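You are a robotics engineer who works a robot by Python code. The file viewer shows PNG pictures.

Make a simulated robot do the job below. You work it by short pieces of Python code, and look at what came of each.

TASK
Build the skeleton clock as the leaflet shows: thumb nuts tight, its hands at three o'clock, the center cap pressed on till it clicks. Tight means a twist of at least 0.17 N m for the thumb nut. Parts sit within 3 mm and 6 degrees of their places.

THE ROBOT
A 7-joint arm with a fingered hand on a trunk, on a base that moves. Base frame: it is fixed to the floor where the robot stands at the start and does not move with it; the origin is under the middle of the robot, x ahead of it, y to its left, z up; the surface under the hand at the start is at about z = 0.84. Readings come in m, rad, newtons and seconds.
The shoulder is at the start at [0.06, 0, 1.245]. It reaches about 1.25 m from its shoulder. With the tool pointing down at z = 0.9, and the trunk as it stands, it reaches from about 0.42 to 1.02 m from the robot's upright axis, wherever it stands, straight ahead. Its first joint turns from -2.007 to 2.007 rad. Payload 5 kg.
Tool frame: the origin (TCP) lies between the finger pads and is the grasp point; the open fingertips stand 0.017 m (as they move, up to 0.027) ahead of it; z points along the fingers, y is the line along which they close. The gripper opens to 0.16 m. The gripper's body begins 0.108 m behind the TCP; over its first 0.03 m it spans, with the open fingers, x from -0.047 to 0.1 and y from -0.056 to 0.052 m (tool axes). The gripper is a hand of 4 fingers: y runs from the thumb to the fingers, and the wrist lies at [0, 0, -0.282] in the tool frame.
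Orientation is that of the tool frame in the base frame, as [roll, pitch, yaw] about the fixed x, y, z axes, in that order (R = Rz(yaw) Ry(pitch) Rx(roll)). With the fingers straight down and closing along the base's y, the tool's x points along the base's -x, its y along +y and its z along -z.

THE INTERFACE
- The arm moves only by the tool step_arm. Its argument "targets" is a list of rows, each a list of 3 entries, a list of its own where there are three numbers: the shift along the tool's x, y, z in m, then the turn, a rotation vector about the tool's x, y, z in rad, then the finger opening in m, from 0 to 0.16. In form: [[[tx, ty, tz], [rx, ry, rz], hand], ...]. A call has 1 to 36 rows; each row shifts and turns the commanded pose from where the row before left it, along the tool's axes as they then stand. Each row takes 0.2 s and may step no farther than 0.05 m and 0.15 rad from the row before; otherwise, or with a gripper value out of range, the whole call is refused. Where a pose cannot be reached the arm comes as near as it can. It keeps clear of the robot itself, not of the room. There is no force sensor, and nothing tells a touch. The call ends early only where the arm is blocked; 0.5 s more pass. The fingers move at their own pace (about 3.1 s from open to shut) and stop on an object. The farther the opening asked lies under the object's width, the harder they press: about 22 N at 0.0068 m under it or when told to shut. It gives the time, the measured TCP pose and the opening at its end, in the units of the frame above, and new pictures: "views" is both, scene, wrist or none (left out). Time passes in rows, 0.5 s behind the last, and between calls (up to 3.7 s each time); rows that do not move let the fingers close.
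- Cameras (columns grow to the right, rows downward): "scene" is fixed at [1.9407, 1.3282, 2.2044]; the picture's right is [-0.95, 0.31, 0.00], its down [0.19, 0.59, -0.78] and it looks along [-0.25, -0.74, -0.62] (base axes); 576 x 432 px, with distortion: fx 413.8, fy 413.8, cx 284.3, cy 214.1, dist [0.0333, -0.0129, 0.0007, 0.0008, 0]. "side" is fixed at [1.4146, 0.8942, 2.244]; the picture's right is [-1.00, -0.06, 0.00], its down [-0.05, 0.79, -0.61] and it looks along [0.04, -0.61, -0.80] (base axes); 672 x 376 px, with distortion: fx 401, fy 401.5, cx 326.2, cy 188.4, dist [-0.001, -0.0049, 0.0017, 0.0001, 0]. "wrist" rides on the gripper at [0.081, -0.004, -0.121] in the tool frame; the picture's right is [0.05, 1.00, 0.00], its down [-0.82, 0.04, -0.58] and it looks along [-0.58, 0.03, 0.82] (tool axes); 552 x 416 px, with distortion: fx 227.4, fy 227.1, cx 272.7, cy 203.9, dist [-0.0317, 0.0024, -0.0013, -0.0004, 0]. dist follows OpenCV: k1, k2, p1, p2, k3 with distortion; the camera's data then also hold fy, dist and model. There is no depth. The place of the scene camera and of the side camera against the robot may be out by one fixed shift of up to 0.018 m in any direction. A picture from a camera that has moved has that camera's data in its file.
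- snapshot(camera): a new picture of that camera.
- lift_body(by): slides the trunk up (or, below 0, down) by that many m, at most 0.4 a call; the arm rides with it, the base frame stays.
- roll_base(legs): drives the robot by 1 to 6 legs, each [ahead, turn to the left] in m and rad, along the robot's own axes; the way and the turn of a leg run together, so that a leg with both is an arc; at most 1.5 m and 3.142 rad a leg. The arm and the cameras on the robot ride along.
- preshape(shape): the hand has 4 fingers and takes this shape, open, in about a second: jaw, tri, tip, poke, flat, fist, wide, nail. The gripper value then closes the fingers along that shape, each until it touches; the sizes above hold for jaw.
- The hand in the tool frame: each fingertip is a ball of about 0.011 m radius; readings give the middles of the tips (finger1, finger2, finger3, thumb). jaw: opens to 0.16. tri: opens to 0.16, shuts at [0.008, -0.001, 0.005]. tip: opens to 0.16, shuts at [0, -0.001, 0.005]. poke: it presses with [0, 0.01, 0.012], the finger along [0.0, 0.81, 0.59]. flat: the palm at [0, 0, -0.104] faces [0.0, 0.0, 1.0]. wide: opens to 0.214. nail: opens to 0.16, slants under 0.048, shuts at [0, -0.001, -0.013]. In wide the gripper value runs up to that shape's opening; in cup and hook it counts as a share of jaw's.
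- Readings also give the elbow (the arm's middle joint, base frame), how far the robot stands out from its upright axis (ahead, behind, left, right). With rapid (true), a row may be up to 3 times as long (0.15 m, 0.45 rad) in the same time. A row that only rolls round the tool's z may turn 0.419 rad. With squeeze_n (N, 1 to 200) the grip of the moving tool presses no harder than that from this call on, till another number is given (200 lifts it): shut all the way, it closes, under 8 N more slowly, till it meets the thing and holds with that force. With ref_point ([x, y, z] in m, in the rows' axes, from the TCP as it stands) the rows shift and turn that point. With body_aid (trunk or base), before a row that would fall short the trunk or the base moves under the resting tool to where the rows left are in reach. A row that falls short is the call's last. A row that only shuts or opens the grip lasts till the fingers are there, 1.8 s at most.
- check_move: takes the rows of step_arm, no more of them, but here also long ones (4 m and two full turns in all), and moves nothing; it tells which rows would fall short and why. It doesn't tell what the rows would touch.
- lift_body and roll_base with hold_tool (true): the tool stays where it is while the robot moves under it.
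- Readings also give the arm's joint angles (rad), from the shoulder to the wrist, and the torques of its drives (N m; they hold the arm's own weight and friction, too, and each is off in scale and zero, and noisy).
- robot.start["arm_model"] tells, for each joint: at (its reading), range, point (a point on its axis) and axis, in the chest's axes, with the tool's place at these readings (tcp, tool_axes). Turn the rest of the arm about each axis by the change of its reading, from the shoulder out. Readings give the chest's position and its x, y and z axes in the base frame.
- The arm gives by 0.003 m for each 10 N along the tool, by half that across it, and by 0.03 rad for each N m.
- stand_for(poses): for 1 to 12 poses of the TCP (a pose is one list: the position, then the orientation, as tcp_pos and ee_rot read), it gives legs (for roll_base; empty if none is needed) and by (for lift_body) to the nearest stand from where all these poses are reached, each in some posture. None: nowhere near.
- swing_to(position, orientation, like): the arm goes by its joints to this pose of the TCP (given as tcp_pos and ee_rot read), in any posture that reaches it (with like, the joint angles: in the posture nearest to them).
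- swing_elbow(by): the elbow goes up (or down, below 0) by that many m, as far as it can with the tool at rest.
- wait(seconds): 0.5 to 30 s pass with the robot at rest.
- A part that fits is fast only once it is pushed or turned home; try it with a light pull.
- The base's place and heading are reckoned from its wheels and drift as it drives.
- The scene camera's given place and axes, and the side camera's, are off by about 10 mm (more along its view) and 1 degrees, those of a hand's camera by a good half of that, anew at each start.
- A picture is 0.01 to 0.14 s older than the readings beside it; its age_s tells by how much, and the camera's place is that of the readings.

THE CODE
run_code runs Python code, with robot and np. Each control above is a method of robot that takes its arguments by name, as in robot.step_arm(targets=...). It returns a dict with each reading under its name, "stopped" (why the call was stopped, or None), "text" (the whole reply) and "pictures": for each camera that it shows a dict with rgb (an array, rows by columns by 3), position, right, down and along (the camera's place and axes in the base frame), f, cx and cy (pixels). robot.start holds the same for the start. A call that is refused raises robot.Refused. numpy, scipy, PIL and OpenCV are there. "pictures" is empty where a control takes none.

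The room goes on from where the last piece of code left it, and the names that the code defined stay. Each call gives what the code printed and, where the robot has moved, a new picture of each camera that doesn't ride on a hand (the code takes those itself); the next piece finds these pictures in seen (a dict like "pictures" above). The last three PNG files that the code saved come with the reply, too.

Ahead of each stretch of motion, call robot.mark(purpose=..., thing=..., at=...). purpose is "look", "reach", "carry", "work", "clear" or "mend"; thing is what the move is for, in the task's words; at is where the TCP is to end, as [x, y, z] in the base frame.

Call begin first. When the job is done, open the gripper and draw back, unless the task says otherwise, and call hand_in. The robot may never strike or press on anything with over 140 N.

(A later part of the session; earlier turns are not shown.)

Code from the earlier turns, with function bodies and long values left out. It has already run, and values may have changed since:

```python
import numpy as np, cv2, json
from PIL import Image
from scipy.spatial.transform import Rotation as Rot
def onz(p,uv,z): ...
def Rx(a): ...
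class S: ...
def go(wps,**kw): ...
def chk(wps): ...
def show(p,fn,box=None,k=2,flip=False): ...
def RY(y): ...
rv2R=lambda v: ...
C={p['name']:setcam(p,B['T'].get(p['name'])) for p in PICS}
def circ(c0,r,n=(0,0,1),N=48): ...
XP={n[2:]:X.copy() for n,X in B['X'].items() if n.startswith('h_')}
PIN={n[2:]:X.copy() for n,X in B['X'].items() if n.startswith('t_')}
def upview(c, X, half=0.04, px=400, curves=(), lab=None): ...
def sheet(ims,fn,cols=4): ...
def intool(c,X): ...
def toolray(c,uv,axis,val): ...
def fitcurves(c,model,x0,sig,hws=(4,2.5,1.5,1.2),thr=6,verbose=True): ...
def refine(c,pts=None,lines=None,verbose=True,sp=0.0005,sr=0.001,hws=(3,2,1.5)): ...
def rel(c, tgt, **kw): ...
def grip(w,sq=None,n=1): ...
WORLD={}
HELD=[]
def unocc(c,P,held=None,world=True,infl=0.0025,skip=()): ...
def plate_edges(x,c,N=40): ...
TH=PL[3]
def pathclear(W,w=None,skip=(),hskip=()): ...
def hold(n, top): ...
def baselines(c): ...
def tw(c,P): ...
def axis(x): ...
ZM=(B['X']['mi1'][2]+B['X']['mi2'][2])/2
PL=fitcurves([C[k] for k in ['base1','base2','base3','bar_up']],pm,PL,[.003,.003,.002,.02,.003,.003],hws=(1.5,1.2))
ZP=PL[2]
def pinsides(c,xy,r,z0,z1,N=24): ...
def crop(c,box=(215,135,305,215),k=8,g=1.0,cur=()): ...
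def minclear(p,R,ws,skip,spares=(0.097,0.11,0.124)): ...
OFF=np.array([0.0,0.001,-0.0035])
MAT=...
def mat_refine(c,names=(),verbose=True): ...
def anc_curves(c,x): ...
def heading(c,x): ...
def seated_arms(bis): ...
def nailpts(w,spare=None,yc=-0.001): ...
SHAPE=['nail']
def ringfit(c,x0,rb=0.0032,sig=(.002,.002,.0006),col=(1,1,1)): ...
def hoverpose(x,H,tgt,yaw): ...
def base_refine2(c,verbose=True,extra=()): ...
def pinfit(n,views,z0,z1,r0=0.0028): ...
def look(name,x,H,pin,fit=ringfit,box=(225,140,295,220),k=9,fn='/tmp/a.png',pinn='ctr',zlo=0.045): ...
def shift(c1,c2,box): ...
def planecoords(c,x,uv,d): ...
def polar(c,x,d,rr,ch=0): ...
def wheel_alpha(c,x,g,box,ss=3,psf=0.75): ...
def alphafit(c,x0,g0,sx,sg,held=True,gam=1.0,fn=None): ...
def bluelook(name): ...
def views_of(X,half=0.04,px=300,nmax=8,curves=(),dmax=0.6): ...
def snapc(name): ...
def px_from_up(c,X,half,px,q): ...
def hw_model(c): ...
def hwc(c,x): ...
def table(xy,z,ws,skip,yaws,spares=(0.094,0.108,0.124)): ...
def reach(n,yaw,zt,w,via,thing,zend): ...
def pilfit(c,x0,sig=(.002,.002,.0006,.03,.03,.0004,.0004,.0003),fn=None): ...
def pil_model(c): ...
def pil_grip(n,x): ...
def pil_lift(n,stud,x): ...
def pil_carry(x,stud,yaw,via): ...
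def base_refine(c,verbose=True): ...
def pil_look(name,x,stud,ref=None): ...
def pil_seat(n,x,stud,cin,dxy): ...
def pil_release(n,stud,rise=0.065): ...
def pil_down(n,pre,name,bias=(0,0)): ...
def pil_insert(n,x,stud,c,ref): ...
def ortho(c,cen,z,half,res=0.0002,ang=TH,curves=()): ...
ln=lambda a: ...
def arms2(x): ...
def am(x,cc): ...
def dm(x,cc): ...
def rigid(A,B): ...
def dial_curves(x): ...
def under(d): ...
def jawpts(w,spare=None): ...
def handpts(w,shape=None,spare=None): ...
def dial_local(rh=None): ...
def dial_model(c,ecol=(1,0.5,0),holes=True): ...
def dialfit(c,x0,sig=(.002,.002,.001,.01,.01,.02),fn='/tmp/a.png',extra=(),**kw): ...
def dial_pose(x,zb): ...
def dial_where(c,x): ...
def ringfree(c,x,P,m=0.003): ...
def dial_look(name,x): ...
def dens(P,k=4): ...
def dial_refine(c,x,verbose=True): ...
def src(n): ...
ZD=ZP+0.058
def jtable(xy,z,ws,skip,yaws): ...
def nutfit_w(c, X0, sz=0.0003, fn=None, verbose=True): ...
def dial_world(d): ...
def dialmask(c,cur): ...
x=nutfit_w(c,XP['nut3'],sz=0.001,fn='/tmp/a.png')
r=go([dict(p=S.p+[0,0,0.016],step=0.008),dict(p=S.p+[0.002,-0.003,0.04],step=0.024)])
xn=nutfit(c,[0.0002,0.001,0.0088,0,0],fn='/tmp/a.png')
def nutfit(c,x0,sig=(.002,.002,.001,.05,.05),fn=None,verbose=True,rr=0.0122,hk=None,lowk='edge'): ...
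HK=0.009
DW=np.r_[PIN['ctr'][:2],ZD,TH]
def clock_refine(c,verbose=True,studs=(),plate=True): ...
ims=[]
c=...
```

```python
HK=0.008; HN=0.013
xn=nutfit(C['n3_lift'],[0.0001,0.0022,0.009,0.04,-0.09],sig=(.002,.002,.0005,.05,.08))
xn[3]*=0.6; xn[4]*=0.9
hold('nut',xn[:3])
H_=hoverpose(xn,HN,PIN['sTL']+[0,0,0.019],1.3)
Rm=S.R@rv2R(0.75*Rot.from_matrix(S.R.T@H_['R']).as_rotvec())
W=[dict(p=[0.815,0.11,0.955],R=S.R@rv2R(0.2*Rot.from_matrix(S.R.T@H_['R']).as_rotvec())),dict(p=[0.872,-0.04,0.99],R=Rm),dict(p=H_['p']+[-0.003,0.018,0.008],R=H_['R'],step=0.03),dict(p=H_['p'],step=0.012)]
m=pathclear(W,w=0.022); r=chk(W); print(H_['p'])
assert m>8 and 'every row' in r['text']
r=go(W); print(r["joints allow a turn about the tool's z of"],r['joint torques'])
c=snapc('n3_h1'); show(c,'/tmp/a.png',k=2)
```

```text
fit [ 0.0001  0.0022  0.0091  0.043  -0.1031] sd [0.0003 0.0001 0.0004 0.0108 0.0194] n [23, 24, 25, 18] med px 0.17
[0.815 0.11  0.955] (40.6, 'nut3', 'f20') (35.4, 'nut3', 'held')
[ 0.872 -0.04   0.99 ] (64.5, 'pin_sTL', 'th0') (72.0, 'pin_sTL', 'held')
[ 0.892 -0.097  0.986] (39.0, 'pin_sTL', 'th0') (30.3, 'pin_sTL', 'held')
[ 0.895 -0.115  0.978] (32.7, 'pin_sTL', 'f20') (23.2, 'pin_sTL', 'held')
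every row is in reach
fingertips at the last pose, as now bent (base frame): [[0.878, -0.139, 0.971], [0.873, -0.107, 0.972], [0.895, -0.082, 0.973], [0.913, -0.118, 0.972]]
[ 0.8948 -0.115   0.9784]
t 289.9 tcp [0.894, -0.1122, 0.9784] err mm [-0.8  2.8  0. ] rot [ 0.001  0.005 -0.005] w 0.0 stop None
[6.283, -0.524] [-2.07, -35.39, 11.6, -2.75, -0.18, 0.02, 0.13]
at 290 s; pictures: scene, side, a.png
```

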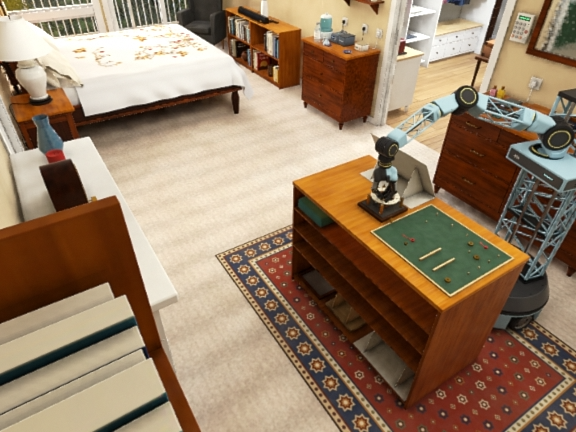

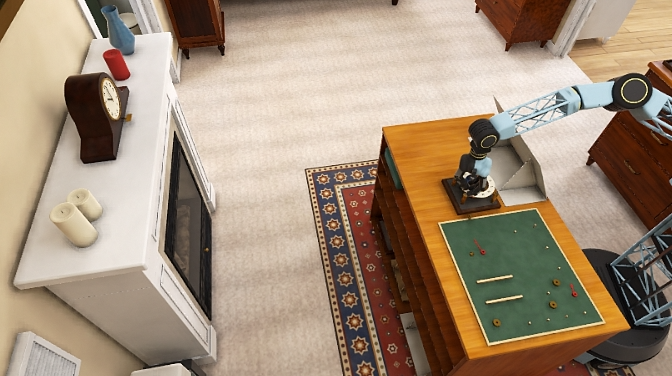

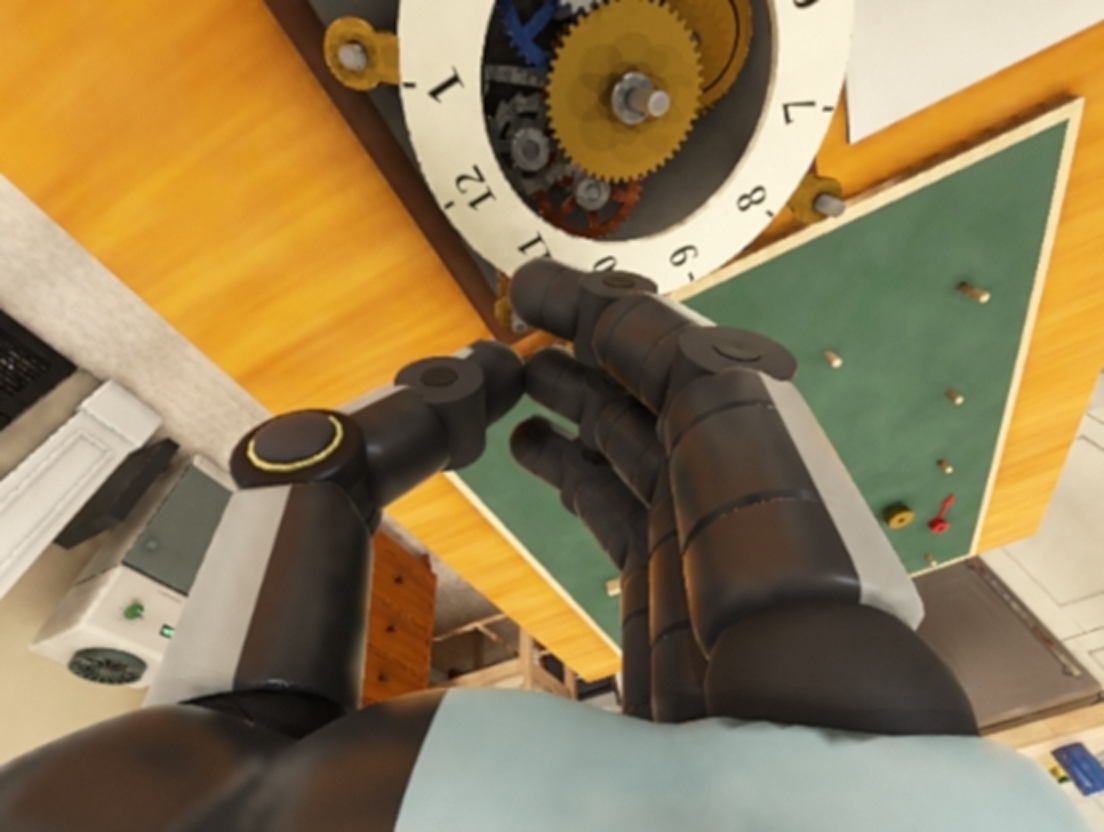

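```python
HELD[:]=[]
sd=robot.snapshot(camera='side')['pictures']['side']; sc=robot.snapshot(camera='scene')['pictures']['scene']
show(sd,'/tmp/a.png',box=(375,100,650,376),k=4); show(sc,'/tmp/b.png',box=(280,130,550,320),k=4)
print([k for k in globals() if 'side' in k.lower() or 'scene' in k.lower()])
print(list(C.keys())[-12:])
```

```text
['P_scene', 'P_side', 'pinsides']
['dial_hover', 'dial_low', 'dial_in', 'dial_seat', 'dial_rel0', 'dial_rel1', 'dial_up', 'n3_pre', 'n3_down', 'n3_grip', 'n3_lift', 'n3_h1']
at 290 s; pictures: a.png, b.png
```

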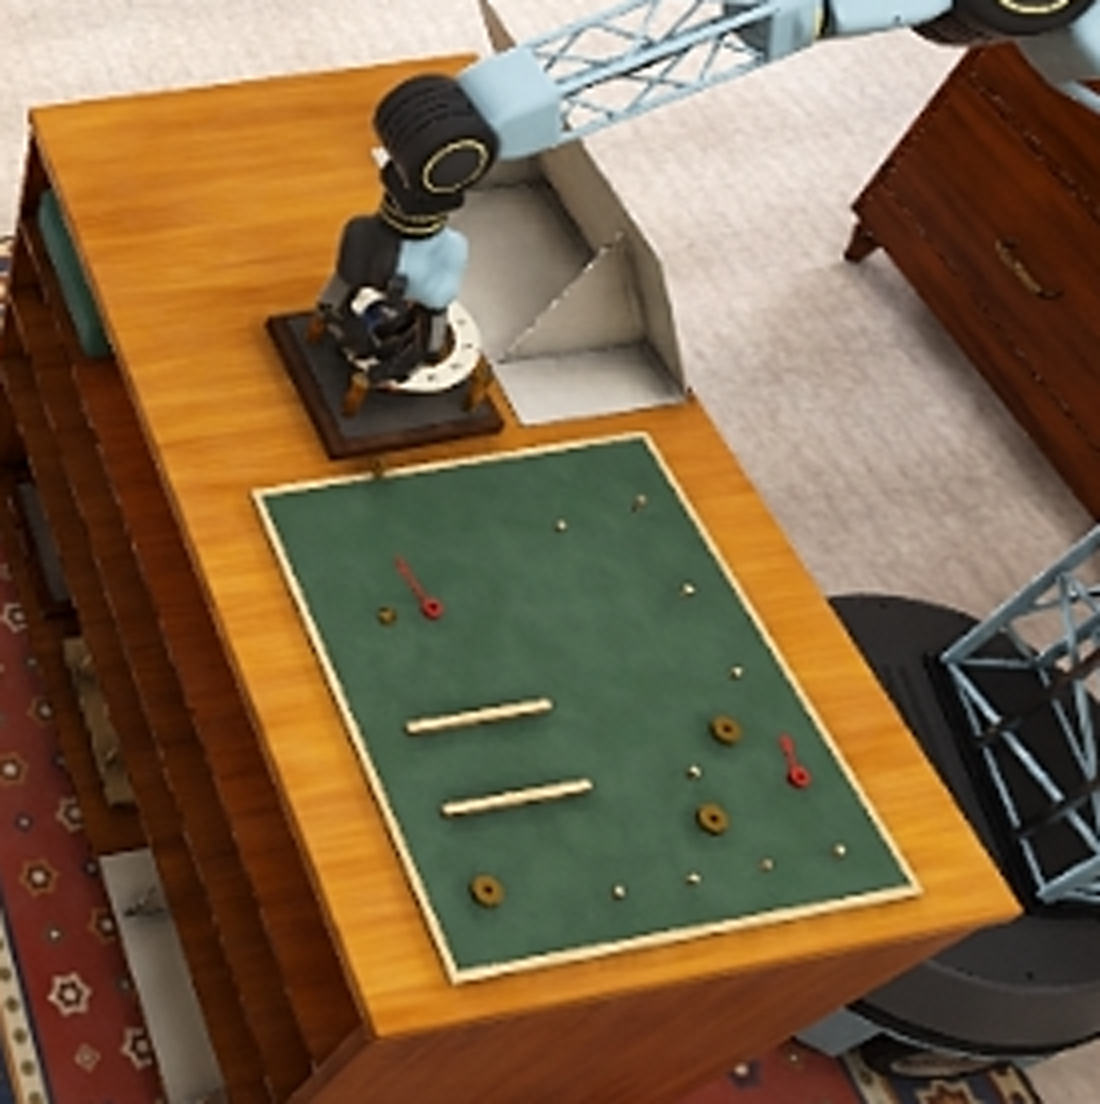

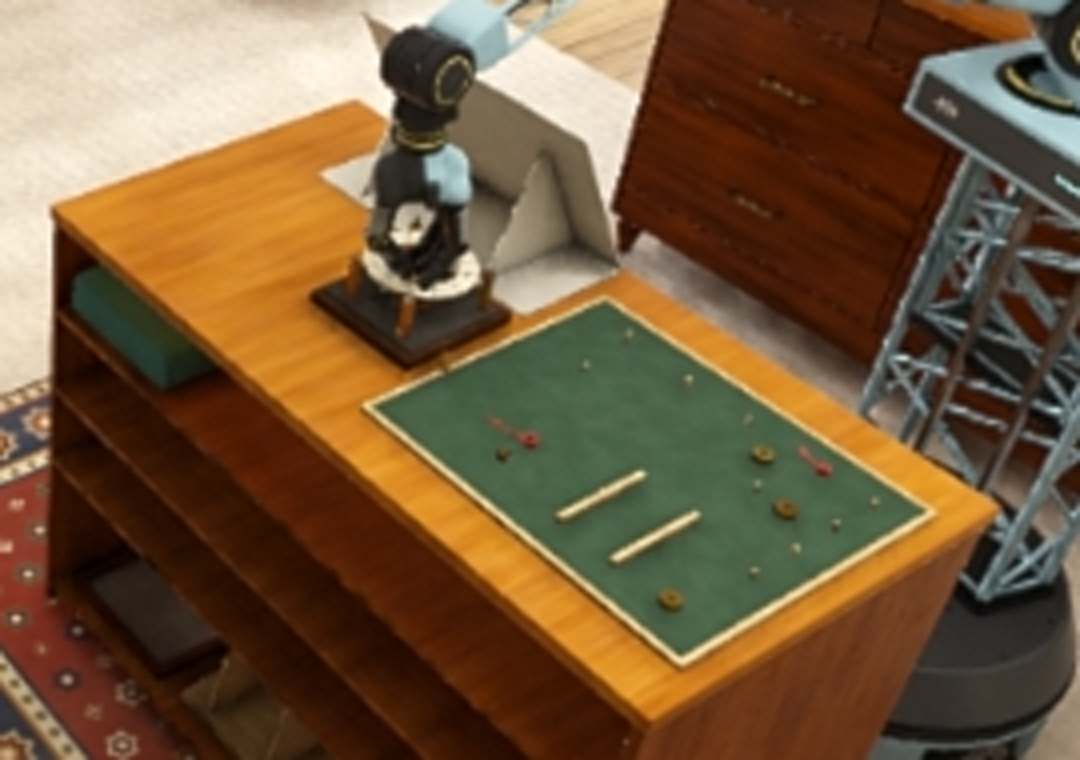

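```python
def zoom(p,box,k): 
    x0,y0,x1,y1=box; return cv2.resize(p['rgb'][y0:y1,x0:x1],None,fx=k,fy=k,interpolation=cv2.INTER_CUBIC)
sheet([zoom(sd,(450,200,490,232),14),zoom(sc,(372,206,412,238),14)],'/tmp/a.png',2)
print(type(P_side), P_side.keys() if isinstance(P_side,dict) else '')
for p,uvs in ((sd,[(469.0,216.5),(496.3,322.3),(556,282.2),(482.5,251.5),(471.3,253.4)]),(sc,[(391,221),(447.3,279.5),(470.3,243),(412,239.2),(405.3,243)])):
    print([np.round(onz(p,np.array(u,float),0.857),4).tolist() for u in uvs])
print(XP['nut4'],XP['nut1'],XP['mhand'],XP['cap'])
print(MAT,PL); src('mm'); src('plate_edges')
```

```text
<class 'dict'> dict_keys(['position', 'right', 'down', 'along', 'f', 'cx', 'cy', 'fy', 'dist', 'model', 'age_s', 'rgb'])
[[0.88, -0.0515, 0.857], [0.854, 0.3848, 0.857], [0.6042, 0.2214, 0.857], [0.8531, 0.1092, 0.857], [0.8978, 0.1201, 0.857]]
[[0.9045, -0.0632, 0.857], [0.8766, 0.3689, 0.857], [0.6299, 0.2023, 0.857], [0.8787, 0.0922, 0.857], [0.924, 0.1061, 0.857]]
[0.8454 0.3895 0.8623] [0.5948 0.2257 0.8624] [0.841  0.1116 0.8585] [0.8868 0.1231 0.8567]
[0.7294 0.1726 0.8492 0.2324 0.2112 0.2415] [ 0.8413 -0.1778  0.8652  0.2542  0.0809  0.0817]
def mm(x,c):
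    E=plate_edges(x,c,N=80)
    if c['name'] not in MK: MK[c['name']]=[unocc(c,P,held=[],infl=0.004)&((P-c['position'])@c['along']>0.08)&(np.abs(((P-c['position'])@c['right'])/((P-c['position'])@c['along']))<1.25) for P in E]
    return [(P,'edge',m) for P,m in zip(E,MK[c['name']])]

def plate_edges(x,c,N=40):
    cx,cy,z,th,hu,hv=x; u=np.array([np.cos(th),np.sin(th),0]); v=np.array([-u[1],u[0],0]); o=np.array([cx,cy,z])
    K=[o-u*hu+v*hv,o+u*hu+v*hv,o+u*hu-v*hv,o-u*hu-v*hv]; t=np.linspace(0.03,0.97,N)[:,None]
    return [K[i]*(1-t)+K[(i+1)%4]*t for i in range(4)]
at 290 s; pictures: a.png
```

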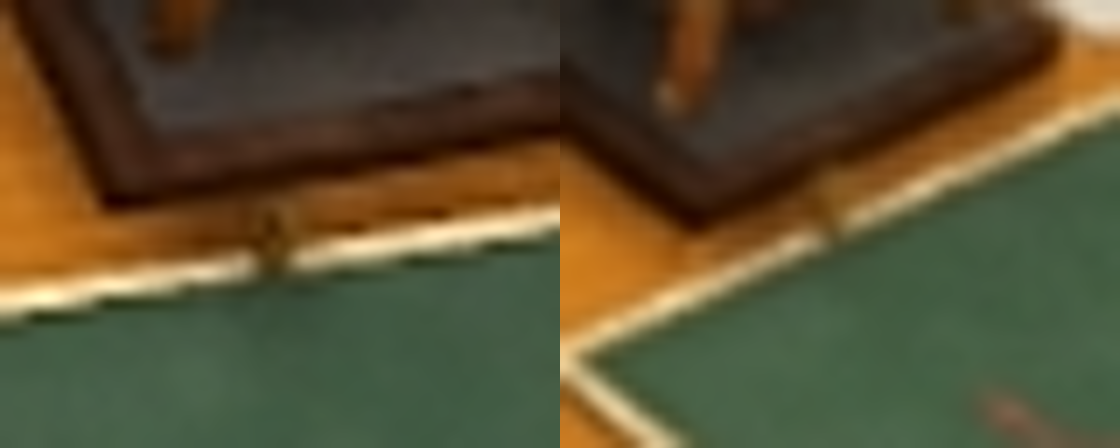

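```python
WORLD.pop('nut3',None)
W=[dict(p=[0.880,-0.075,0.978],w=0.02,R=RY(1.3),step=0.04),dict(p=[0.869,-0.04,0.962],w=0.04,step=0.04),dict(p=[0.868,-0.036,0.935],w=0.06,step=0.015)]
m=pathclear(W,w=0.0); r=chk(W); assert m>8
robot.mark(purpose='mend',thing='thumb nut (slipped from the fingers)',at=[0.868,-0.036,0.932])
r=go(W)
c=snapc('n3_lost'); show(c,'/tmp/a.png',k=2); Image.fromarray(crop(c,(215,95,315,185),10,1.3)).save('/tmp/b.png')
```

```text
[ 0.88  -0.075  0.978] (28.4, 'pin_sTL', 'th0') 
[ 0.869 -0.04   0.962] (36.4, 'dial', 'f10') 
[ 0.868 -0.036  0.935] (37.0, 'dial', 'f10') 
every row is in reach
fingertips at the last pose, as now bent (base frame): [[0.855, -0.061, 0.927], [0.858, -0.031, 0.927], [0.871, -0.003, 0.927], [0.877, -0.036, 0.929]]
t 291.7 tcp [0.8669, -0.0336, 0.9342] err mm [-1.1  2.4 -0.8] rot [-0.002  0.002 -0.001] w 0.0511 stop None
at 292 s; pictures: scene, side, a.png, b.png
```

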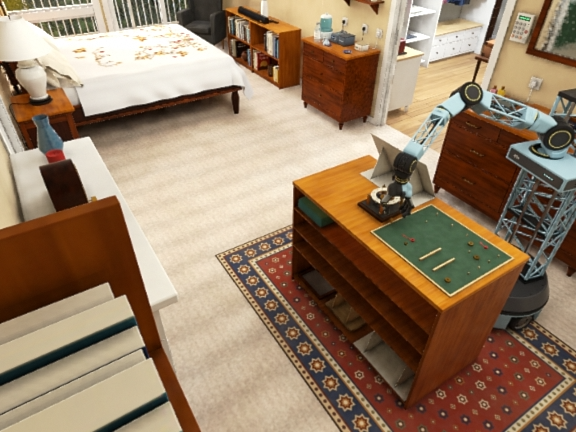

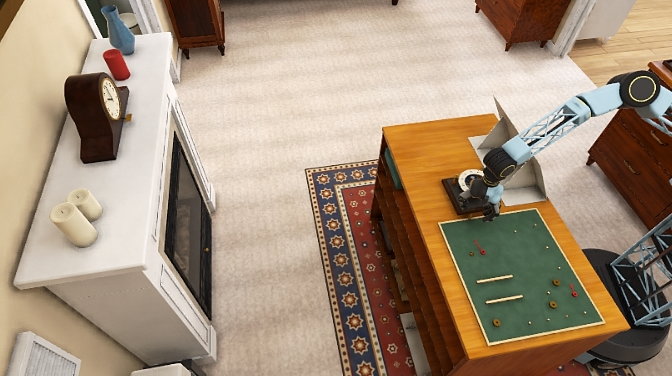

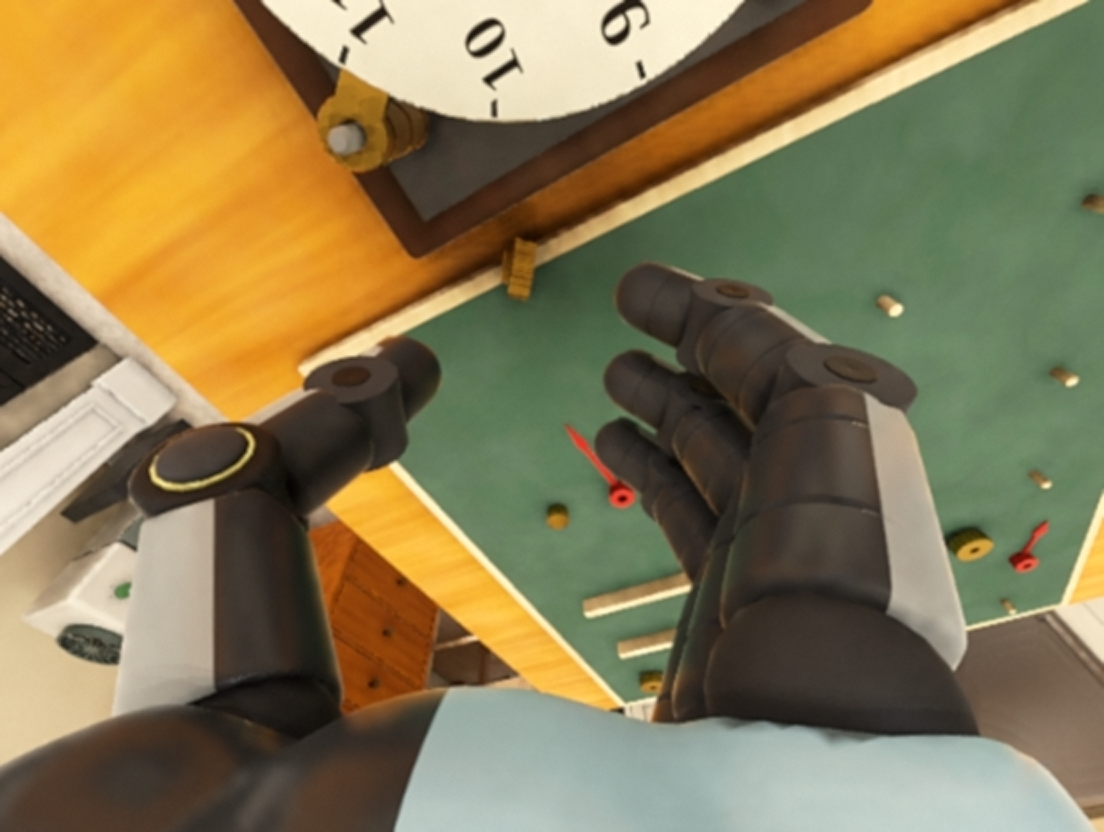

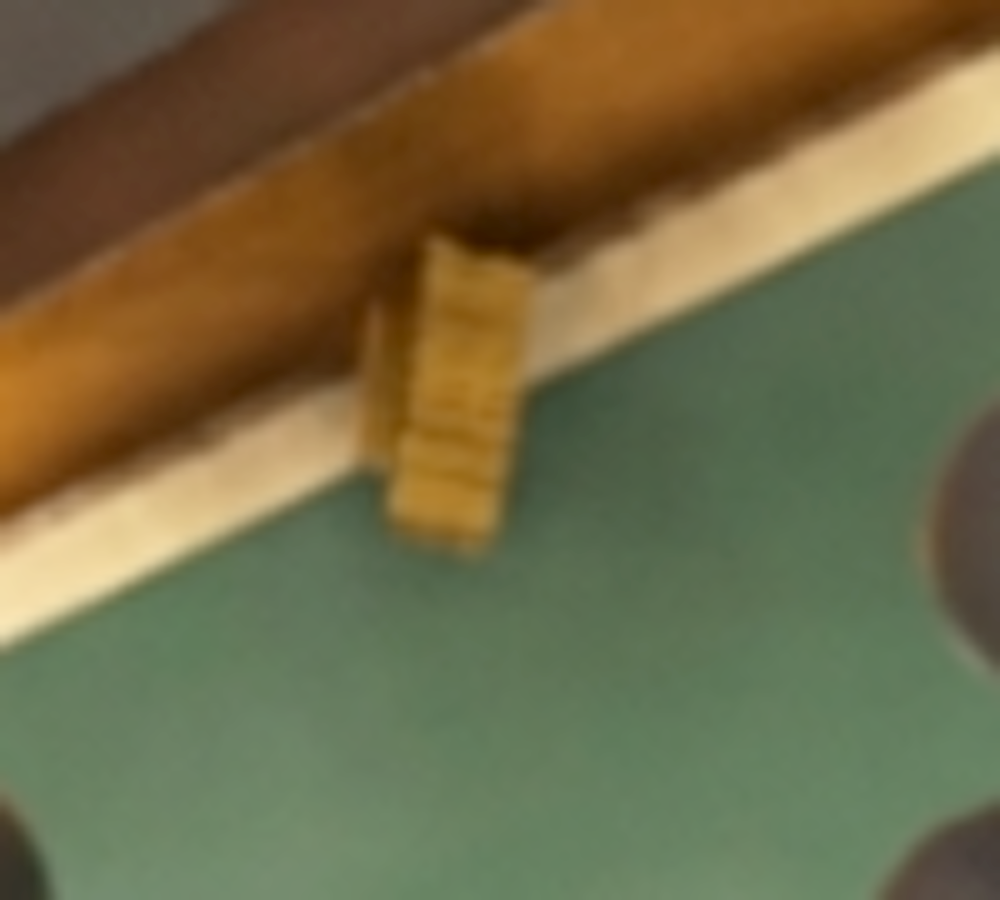

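```python
c=clock_refine(C['n3_lost']); c2=mat_refine(C['n3_lost'])
def sidenut(s,wk=0.0088,rc=0.007,rk=0.0124):
    # s: top-face centre xyz, heading of the axis (toward the collar)
    a_=np.array([np.cos(s[3]),np.sin(s[3]),0]); o=np.array(s[:3])
    return [circ(o,rk,a_),circ(o+a_*wk,rk,a_),circ(o+a_*wk,rc,a_),circ(o+a_*0.013,rc,a_)]
pts={'tR':(215+53.5,95+26.8),'bR':(215+49.3,95+55.5),'tL':(215+42.8,95+23.8),'bL':(215+38.3,95+52.8)}
for z in (0.8535,0.8616,0.8645,0.868):
    Q={k:onz(c,np.array(v)-0.5,z) for k,v in pts.items()}
    o=(Q['tR']+Q['bR'])/2; o2=(Q['tL']+Q['bL'])/2; d=(Q['bR']-Q['tR']+Q['bL']-Q['tL'])/2; v=(o-c['position']); v/=np.linalg.norm(v)
    u_=np.array([np.cos(MAT[3]),np.sin(MAT[3])]); v_=np.array([-u_[1],u_[0]])
    print(z,np.round(o,4),'dia',round(np.linalg.norm(d-v*(d@v))*1e3,1),'wk',round(np.linalg.norm(o2-o)*1e3,1),'head',round(np.arctan2(d[1],d[0])-np.pi/2,3),'from inner edge',round((((o+o2)[:2]/2-MAT[:2])@v_+MAT[5])*1e3,1))
Image.fromarray(crop(c,(150,60,380,200),5,1.3,plate_edges(MAT,c)+plate_edges(MAT+np.array([0,0,0.003,0,0.008,0.008]),c)+dial_world(DW)[:2])).save('/tmp/a.png')
nm,im=views_of(np.array([0.868,-0.048,0.85]),half=0.04,px=300,nmax=8); print(nm); sheet(im,'/tmp/b.png',4)
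```

```text
refine [-0.5   0.16 -0.94] [-4.7 -0.7 -1.3] pts {} lines [41, 0, 26, 5, 0, 0] med 0.92
refine [-0.16 -0.09 -0.27] [ 0.4  0.5 -0.7] pts {} lines [2, 27, 29, 8] med 0.16
0.8535 [ 0.8624 -0.0435  0.8535] dia 25.8 wk 10.2 head -0.403 from inner edge -2.9
0.8616 [ 0.8616 -0.0462  0.8616] dia 24.8 wk 9.8 head -0.403 from inner edge -5.1
0.8645 [ 0.8613 -0.0471  0.8645] dia 24.4 wk 9.7 head -0.403 from inner edge -5.9
0.868 [ 0.8609 -0.0483  0.868 ] dia 24.0 wk 9.5 head -0.403 from inner edge -6.9
['p2_seat', 'cop_low', 'can_seat', 'n3_lost', 'p2_up', 'can_mid', 'blu_seat', 'cop_up']
at 292 s; pictures: a.png, b.png
```

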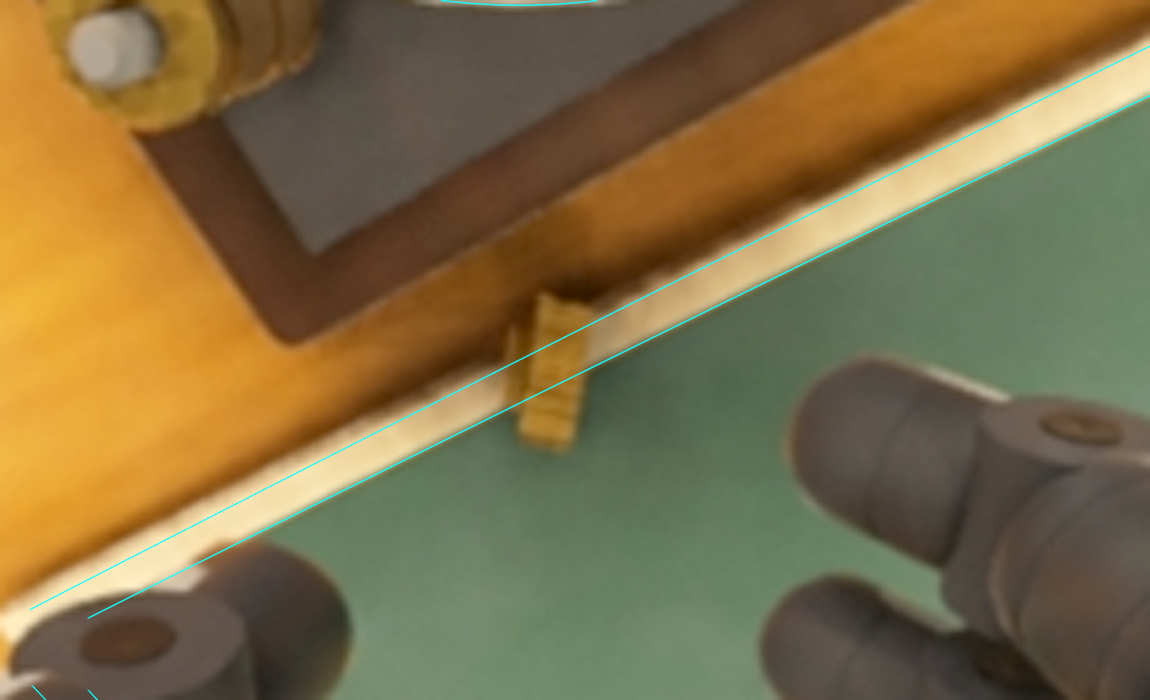

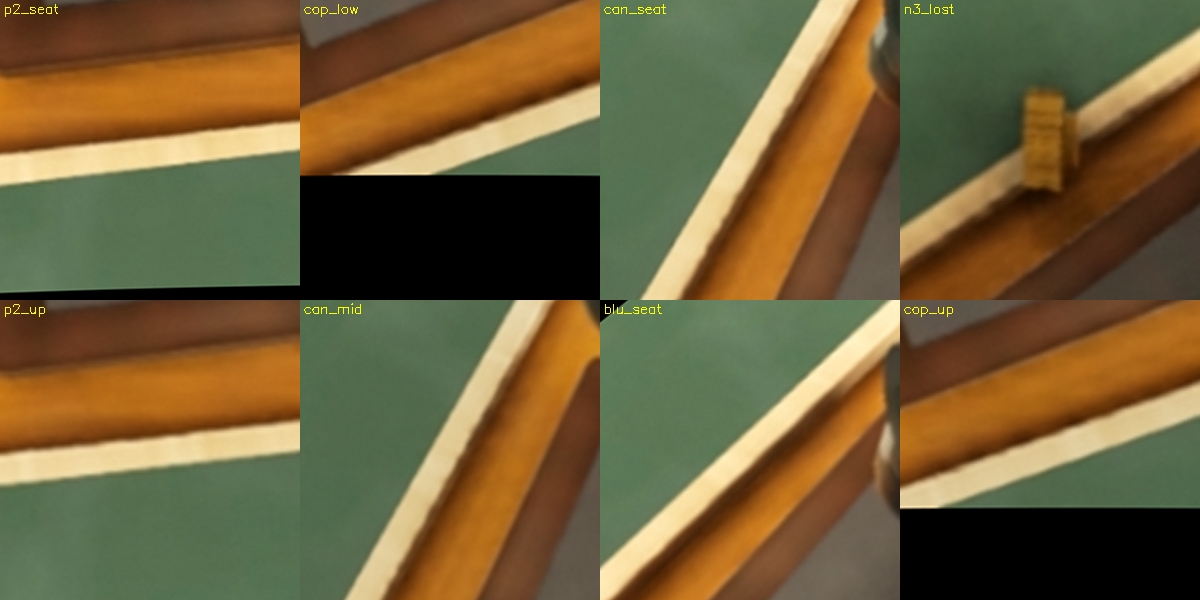

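```python
CUv=np.array([np.cos(PL[3]),np.sin(PL[3]),0]); CVv=np.array([-CUv[1],CUv[0],0]); PC=np.array([PL[0],PL[1],0])
Xc=PC+CUv*0.095+CVv*0.096+[0,0,0.861]
wb=lambda m,z:plate_edges(PL+np.array([0,0,z-PL[2],0,m,m]),None)
nm,im=views_of(Xc,half=0.035,px=300,nmax=12,curves=wb(0.014,0.861)+[(P,(255,0,0)) for P in wb(0,ZP)]); print(nm); sheet(im,'/tmp/a.png',4)
```

```text
['p2_seat', 'cop_seat', 'cop_in', 'p4_seat', 'cop_hover', 'n3_lost', 'can_seat', 'p2_up', 'anc_in', 'cop_up', 'p2_hover', 'can_mid']
at 292 s; pictures: a.png
```

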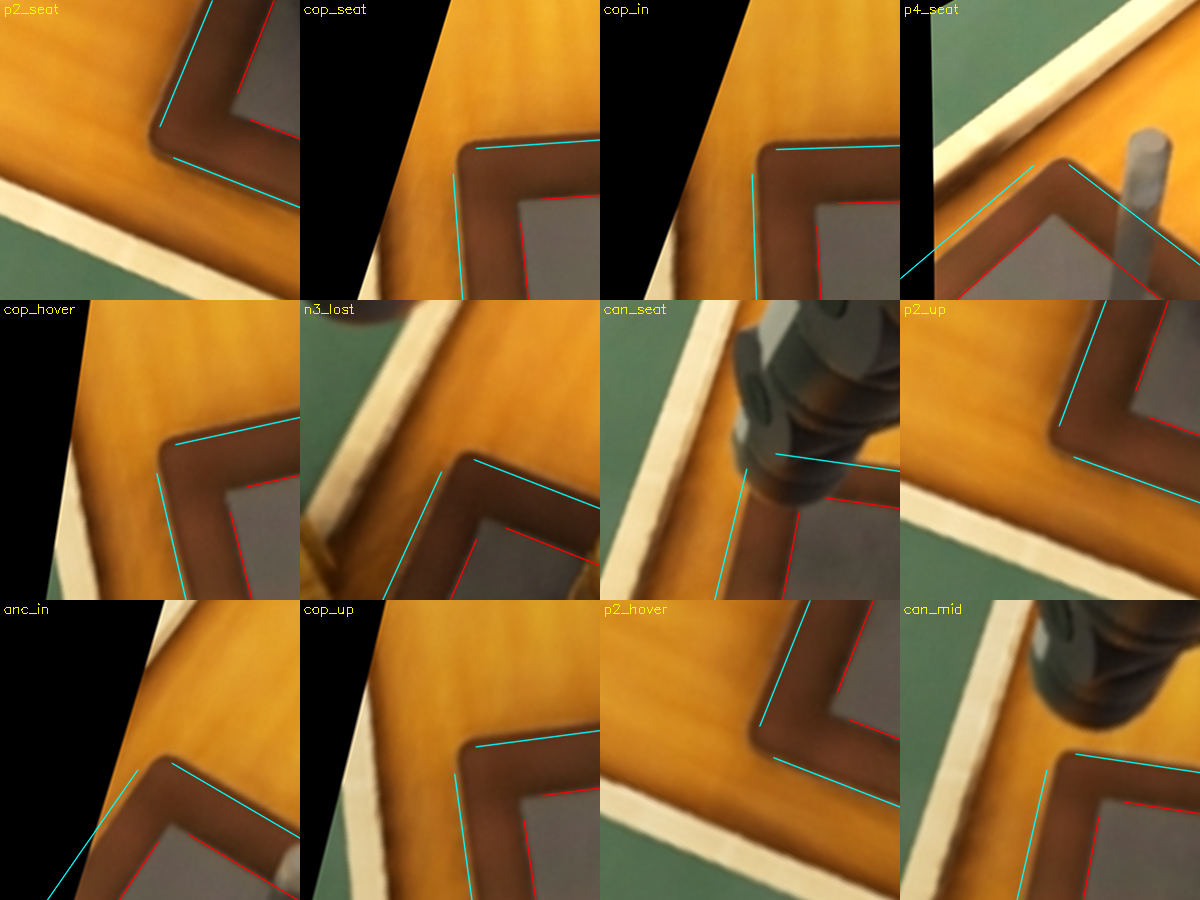

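```python
for n in ('copper','blue','centre'): WORLD['peg_'+n]=[(XP[n][0],XP[n][1],0.0035,ZM,ZM+0.016)]
print(WORLD['peg_esc'],WORLD['peg_anchor'],WORLD['peg_pil1'])
# wooden base: fit the CV-side top edge from several views
cs=[C[n] for n in ('p4_seat','cop_hover','cop_up','anc_in','can_mid','n3_lost')]
cs=[base_refine(c,False) if c['name']=='n3_lost' else c for c in cs]
def mdl(x,cc):
    P=PC+np.linspace(0.03,0.085,20)[:,None]*CUv+CVv*x[0]+[0,0,x[1]]
    return [(P,'edge',None)]
xb=fitcurves(cs,mdl,[0.0945,0.860],[0.003,0.005],hws=(3,2,1.5),thr=8)
def baseclear(p,R,w,shape):
    H,L=handpts(w,shape=shape,spare=0.1); Q=np.array(p)+H[:,:3]@R.T; q=np.c_[(Q-PC)@CUv,(Q-PC)@CVv,Q[:,2]]
    d=np.linalg.norm(q-np.clip(q,[-0.097,-xb[0]-0.0005,0.84],[0.097,xb[0]+0.0005,xb[1]]),axis=1)-H[:,3]; return round(d.min()*1e3,1),L[d.argmin()]
c2=mat_refine(C['n3_lost'],verbose=False)
Q={k:onz(c2,np.array(v)-0.5,0.8616) for k,v in pts.items()}; o=(Q['tR']+Q['bR'])/2; sN=np.r_[o,-0.403]; NC=o+0.0065*np.array([np.cos(sN[3]),np.sin(sN[3]),0]); print(NC)
SHAPE[0]='tip'
for yw in (1.17,1.25,1.33,1.4):
    for roll in (0,0.05,0.1):
        R=RY(yw)@Rx(roll); p=np.r_[NC[:2],ZM+0.0215]+R@[0,0.001,0]
        print(yw,roll,'thumb z',round((p+R@[0,-0.02,0.004])[2],4),[baseclear(p,R,w,'tip') for w in (0.013,0.02,0.024)],minclear(p,R,(0.013,0.024),()))
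SHAPE[0]='jaw'
Image.fromarray(crop(c2,(235,105,285,160),16,1.3,sidenut(sN,wk=0.0095))).save('/tmp/a.png')
```

```text
[(np.float64(0.6348273836982611), np.float64(0.2683137858474663), 0.003, np.float64(0.8491847327131685), np.float64(0.8601847327131685))] [(np.float64(0.6109872775361961), np.float64(-0.019620040694295154), 0.003, np.float64(0.8491847327131685), np.float64(0.8601847327131685))] [(np.float64(0.5268442690760576), np.float64(0.33523774190465344), 0.003, np.float64(0.8491847327131685), np.float64(0.8611847327131685))]
fit [0.0945 0.8584] sd [0.     0.0002] n [9, 20, 20, 5, 20, 20] med px 0.14
[ 0.8679 -0.0484  0.8616]
1.17 0 thumb z 0.8667 [(np.float64(2.1), 'th0'), (np.float64(0.4), 'th0'), (np.float64(-0.7), 'tnail')] (23.9, 'dial', 'th1')
1.17 0.05 thumb z 0.8676 [(np.float64(2.5), 'tnail'), (np.float64(0.5), 'tnail'), (np.float64(-0.6), 'tnail')] (23.7, 'dial', 'th1')
1.17 0.1 thumb z 0.8686 [(np.float64(2.5), 'tnail'), (np.float64(0.7), 'tnail'), (np.float64(-0.3), 'tnail')] (23.9, 'dial', 'th1')
1.25 0 thumb z 0.8667 [(np.float64(3.1), 'th0'), (np.float64(1.6), 'th0'), (np.float64(0.7), 'th0')] (28.0, 'dial', 'th1')
1.25 0.05 thumb z 0.8676 [(np.float64(3.6), 'th0'), (np.float64(2.0), 'tnail'), (np.float64(1.0), 'tnail')] (27.7, 'dial', 'th1')
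1.25 0.1 thumb z 0.8686 [(np.float64(3.8), 'tnail'), (np.float64(2.1), 'tnail'), (np.float64(1.2), 'tnail')] (27.6, 'dial', 'th1')
1.33 0 thumb z 0.8667 [(np.float64(4.3), 'th0'), (np.float64(2.8), 'th0'), (np.float64(2.0), 'th0')] (31.9, 'dial', 'th1')
1.33 0.05 thumb z 0.8676 [(np.float64(4.7), 'th0'), (np.float64(3.4), 'th0'), (np.float64(2.7), 'tnail')] (31.5, 'dial', 'th1')
1.33 0.1 thumb z 0.8686 [(np.float64(5.2), 'th0'), (np.float64(3.7), 'tnail'), (np.float64(2.9), 'tnail')] (31.2, 'dial', 'th1')
1.4 0 thumb z 0.8667 [(np.float64(5.3), 'th0'), (np.float64(4.0), 'th0'), (np.float64(3.3), 'th0')] (31.7, 'dial', 'f12')
1.4 0.05 thumb z 0.8676 [(np.float64(5.7), 'th0'), (np.float64(4.6), 'th0'), (np.float64(4.0), 'th0')] (32.1, 'dial', 'f12')
1.4 0.1 thumb z 0.8686 [(np.float64(6.2), 'th0'), (np.float64(5.2), 'tnail'), (np.float64(4.4), 'tnail')] (32.5, 'dial', 'f12')
at 292 s; pictures: a.png
```

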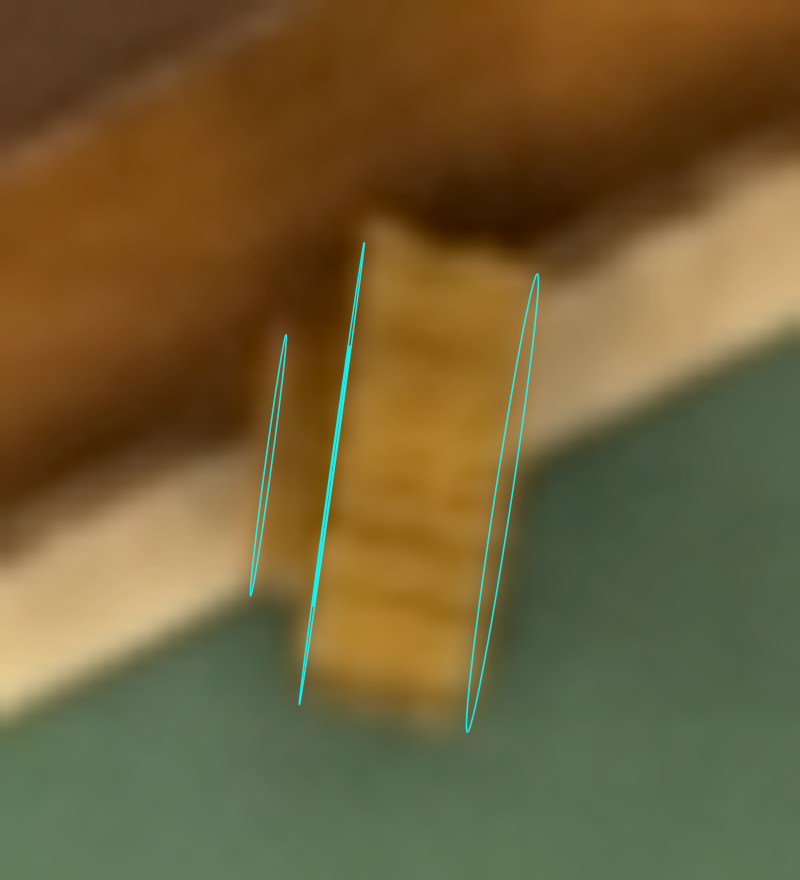

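```python
print(S.p,S.w,SHAPE,S.last['tcp_pos'],S.last['shape'])
assert S.last['shape']=='jaw'
SHAPE[0]='tip'
print(minclear(S.p+OFF,S.R,(0.06,0.11,0.16),()))
Rg=RY(1.27)@Rx(0.02); pg=np.r_[NC[:2],ZM+0.0212]+Rg@[0,0.0008,0]
OFF2=np.array([-0.0005,0.0022,-0.0012])
robot.mark(purpose='mend',thing='thumb nut (standing on its edge)',at=[float(v) for v in pg])
r=robot.preshape(shape='tip'); S.last=r; S.w=0.16
print(r['width'],r['fingertips'])
W=[dict(p=S.p+[0,-0.002,-0.006],w=0.08,n=7),dict(p=pg-OFF2+[0,0.004,0.045],R=Rg,w=0.035,n=5),dict(p=pg-OFF2+[0,0,0.026],w=0.024,n=3)]
m=pathclear(W,w=0.16); assert m>8
r=go(W); print(r['fingertips'])
c=snapc('n3_r1'); Image.fromarray(crop(c,(170,90,350,240),6,1.3)).save('/tmp/a.png')
```

```text
[ 0.868 -0.036  0.935] 0.06 ['jaw'] [0.8669, -0.0336, 0.9342] jaw
(47.0, 'dial', 'th0')
0.1593 [[0.03, 0.1163, -0.0093], [-0.0001, 0.0895, 0.0069], [-0.03, 0.1172, -0.0091], [0.0, -0.0883, 0.0048]]
[ 0.868 -0.038  0.929] (44.7, 'dial', 'th0') 
[ 0.868 -0.046  0.917] (34.0, 'dial', 'th0') 
[ 0.868 -0.05   0.898] (28.1, 'dial', 'th1') 
t 298.0 tcp [0.8666, -0.0493, 0.897] err mm [-1.   1.1 -0.6] rot [-0.002  0.003 -0.001] w 0.0246 stop None
[[0.0301, 0.1199, -0.01], [0.0, 0.0207, 0.0063], [-0.0294, 0.1221, -0.013], [0.0, -0.0254, 0.0032]]
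at 298 s; pictures: scene, side, a.png
```

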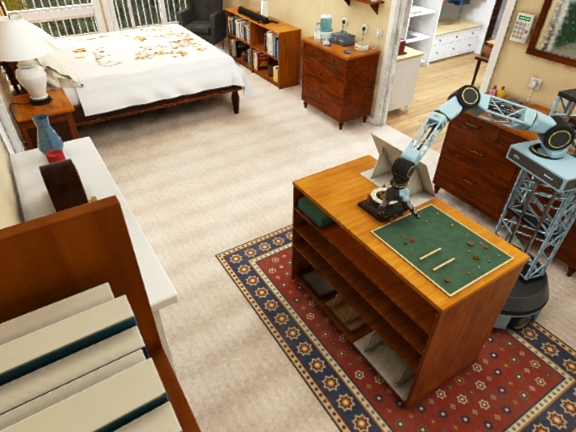

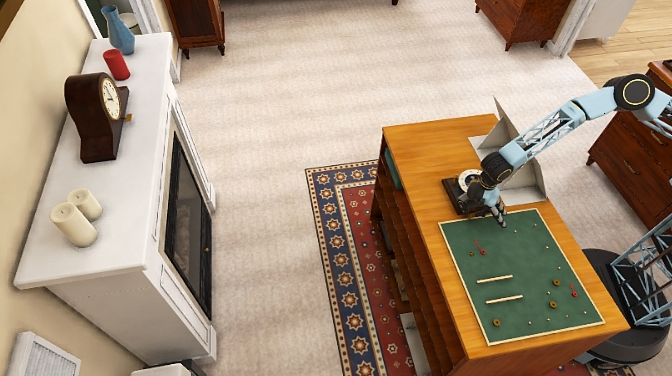

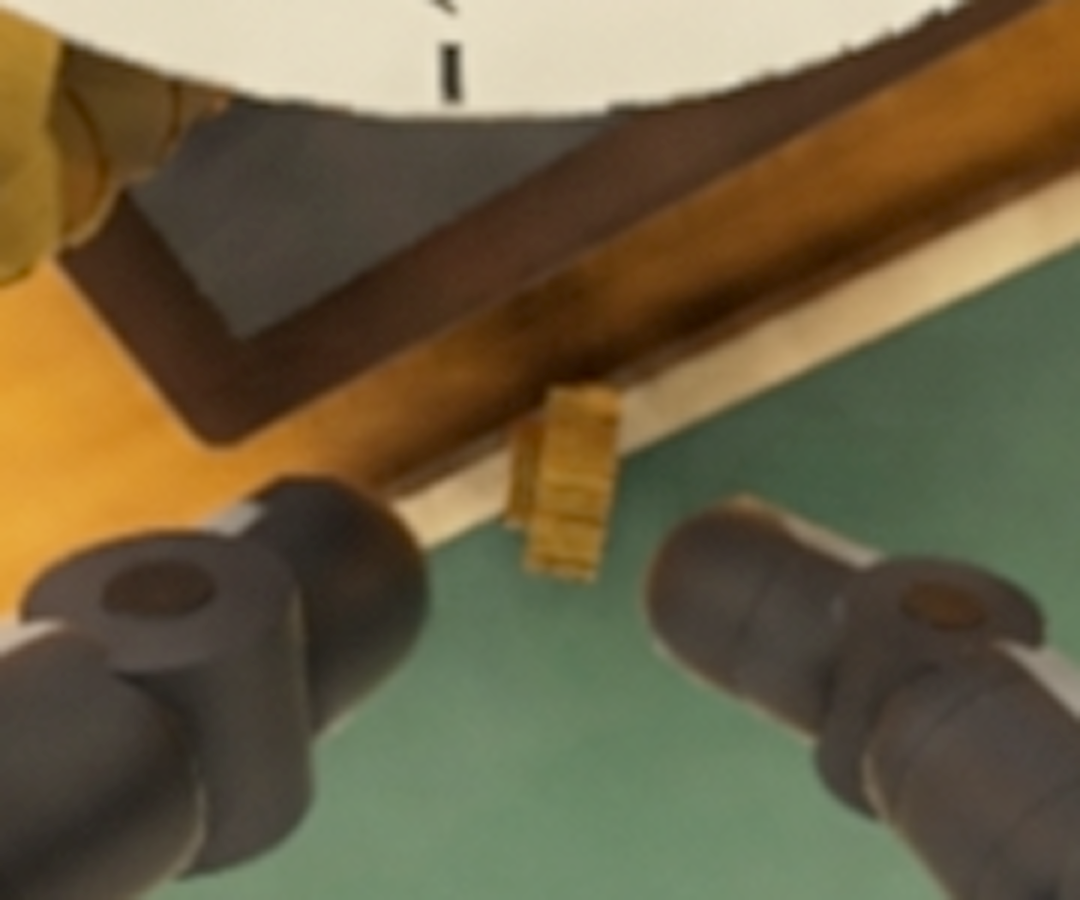

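```python
c=mat_refine(C['n3_r1'])
pts={'tR':(170+625/6,90+390/6),'bR':(170+598/6,90+584/6),'tL':(170+548/6,90+383/6),'bL':(170+521/6,90+576/6)}
Q={k:onz(c,np.array(v)-0.5,0.8616) for k,v in pts.items()}; o=(Q['tR']+Q['bR'])/2; d=(Q['bR']-Q['tR']+Q['bL']-Q['tL'])/2; hd=np.arctan2(d[1],d[0])-np.pi/2
sN=np.r_[o,hd]; NC2=o+0.0066*np.array([np.cos(hd),np.sin(hd),0]); print(NC2,hd,'was',NC,'in tool',np.round(intool(c,NC2)*1e3,1),'height',c['T'][0][2]-ZM)
for nm,uv in (('thumb',(170+431/6-.5,90+585/6-.5)),('finger',(170+643/6-.5,90+590/6-.5))): print(nm,np.round(toolray(c,np.array(uv),2,0.005)*1e3,1))
Image.fromarray(crop(c,(235,135,295,200),12,1.3,sidenut(sN,wk=0.0095))).save('/tmp/a.png')
```

```text
refine [-0.37  0.07 -0.28] [-0.   0.   0.5] pts {} lines [0, 15, 22, 0] med 0.15
[ 0.8671 -0.0484  0.8616] -0.395551011698023 was [ 0.8679 -0.0484  0.8616] in tool [-1.8  1.2 35.1] height 0.047503798047948353
thumb [  0.6 -12.7   5. ]
finger [ 1.  11.3  5. ]
at 298 s; pictures: a.png
```

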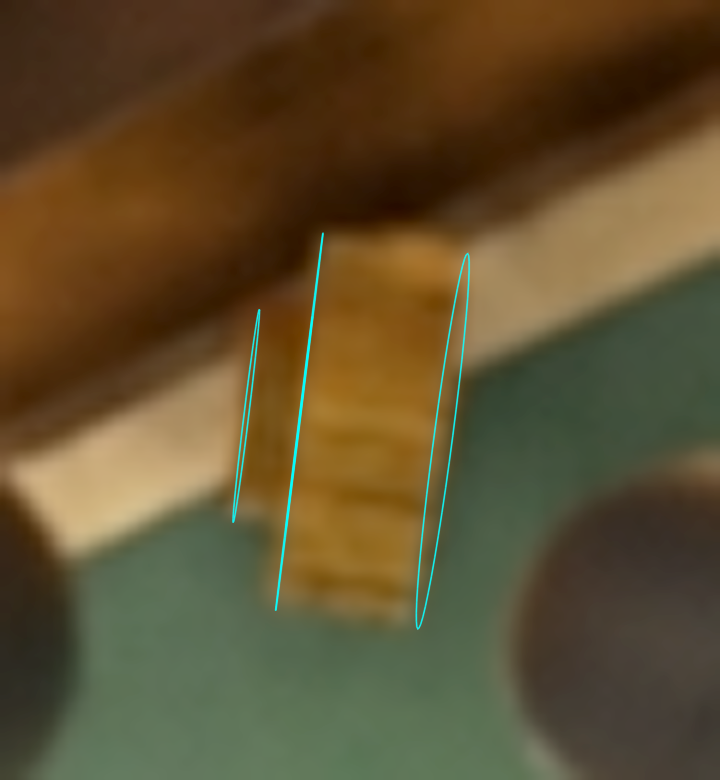

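```python
Rn=c['T'][1]; NC2=NC2+0.0003*np.array([np.cos(hd),np.sin(hd),0])
tgt=NC2-Rn@[0.0003,-0.0013,0.0085]; print(tgt,tgt[2]-ZM, baseclear(tgt,Rn,0.0246,'tip'))
w=rel(c,tgt)
r=go([dict(p=w['p']+[0,0,0.02]),dict(p=w['p']+[0,0,0.006],step=0.008),dict(p=w['p'],step=0.006)]); print(r['fingertips'])
c=mat_refine(snapc('n3_r2')); print('in tool',np.round(intool(c,NC2)*1e3,1),'height',c['T'][0][2]-ZM)
Image.fromarray(crop(c,(200,120,330,230),8,1.3,sidenut(sN,wk=0.0095))).save('/tmp/a.png')
```

```text
[ 0.8661 -0.0477  0.8701] 0.020888937821599396 (np.float64(1.2), 'th0')
t 299.4 tcp [0.8662, -0.0447, 0.8697] err mm [-0.4  3.2 -1.3] rot [-0.002  0.003 -0.001] w 0.0248 stop None
[[0.0295, 0.121, -0.0119], [-0.0004, 0.0215, 0.0069], [-0.0303, 0.1229, -0.0129], [0.0, -0.0254, 0.0032]]
refine [-0.38 -0.34 -0.66] [-0.2 -0.1  0.9] pts {} lines [0, 9, 18, 0] med 0.17
in tool [ 2.4 -1.5  7.6] height 0.01999583898744739
at 299 s; pictures: scene, side, a.png
```

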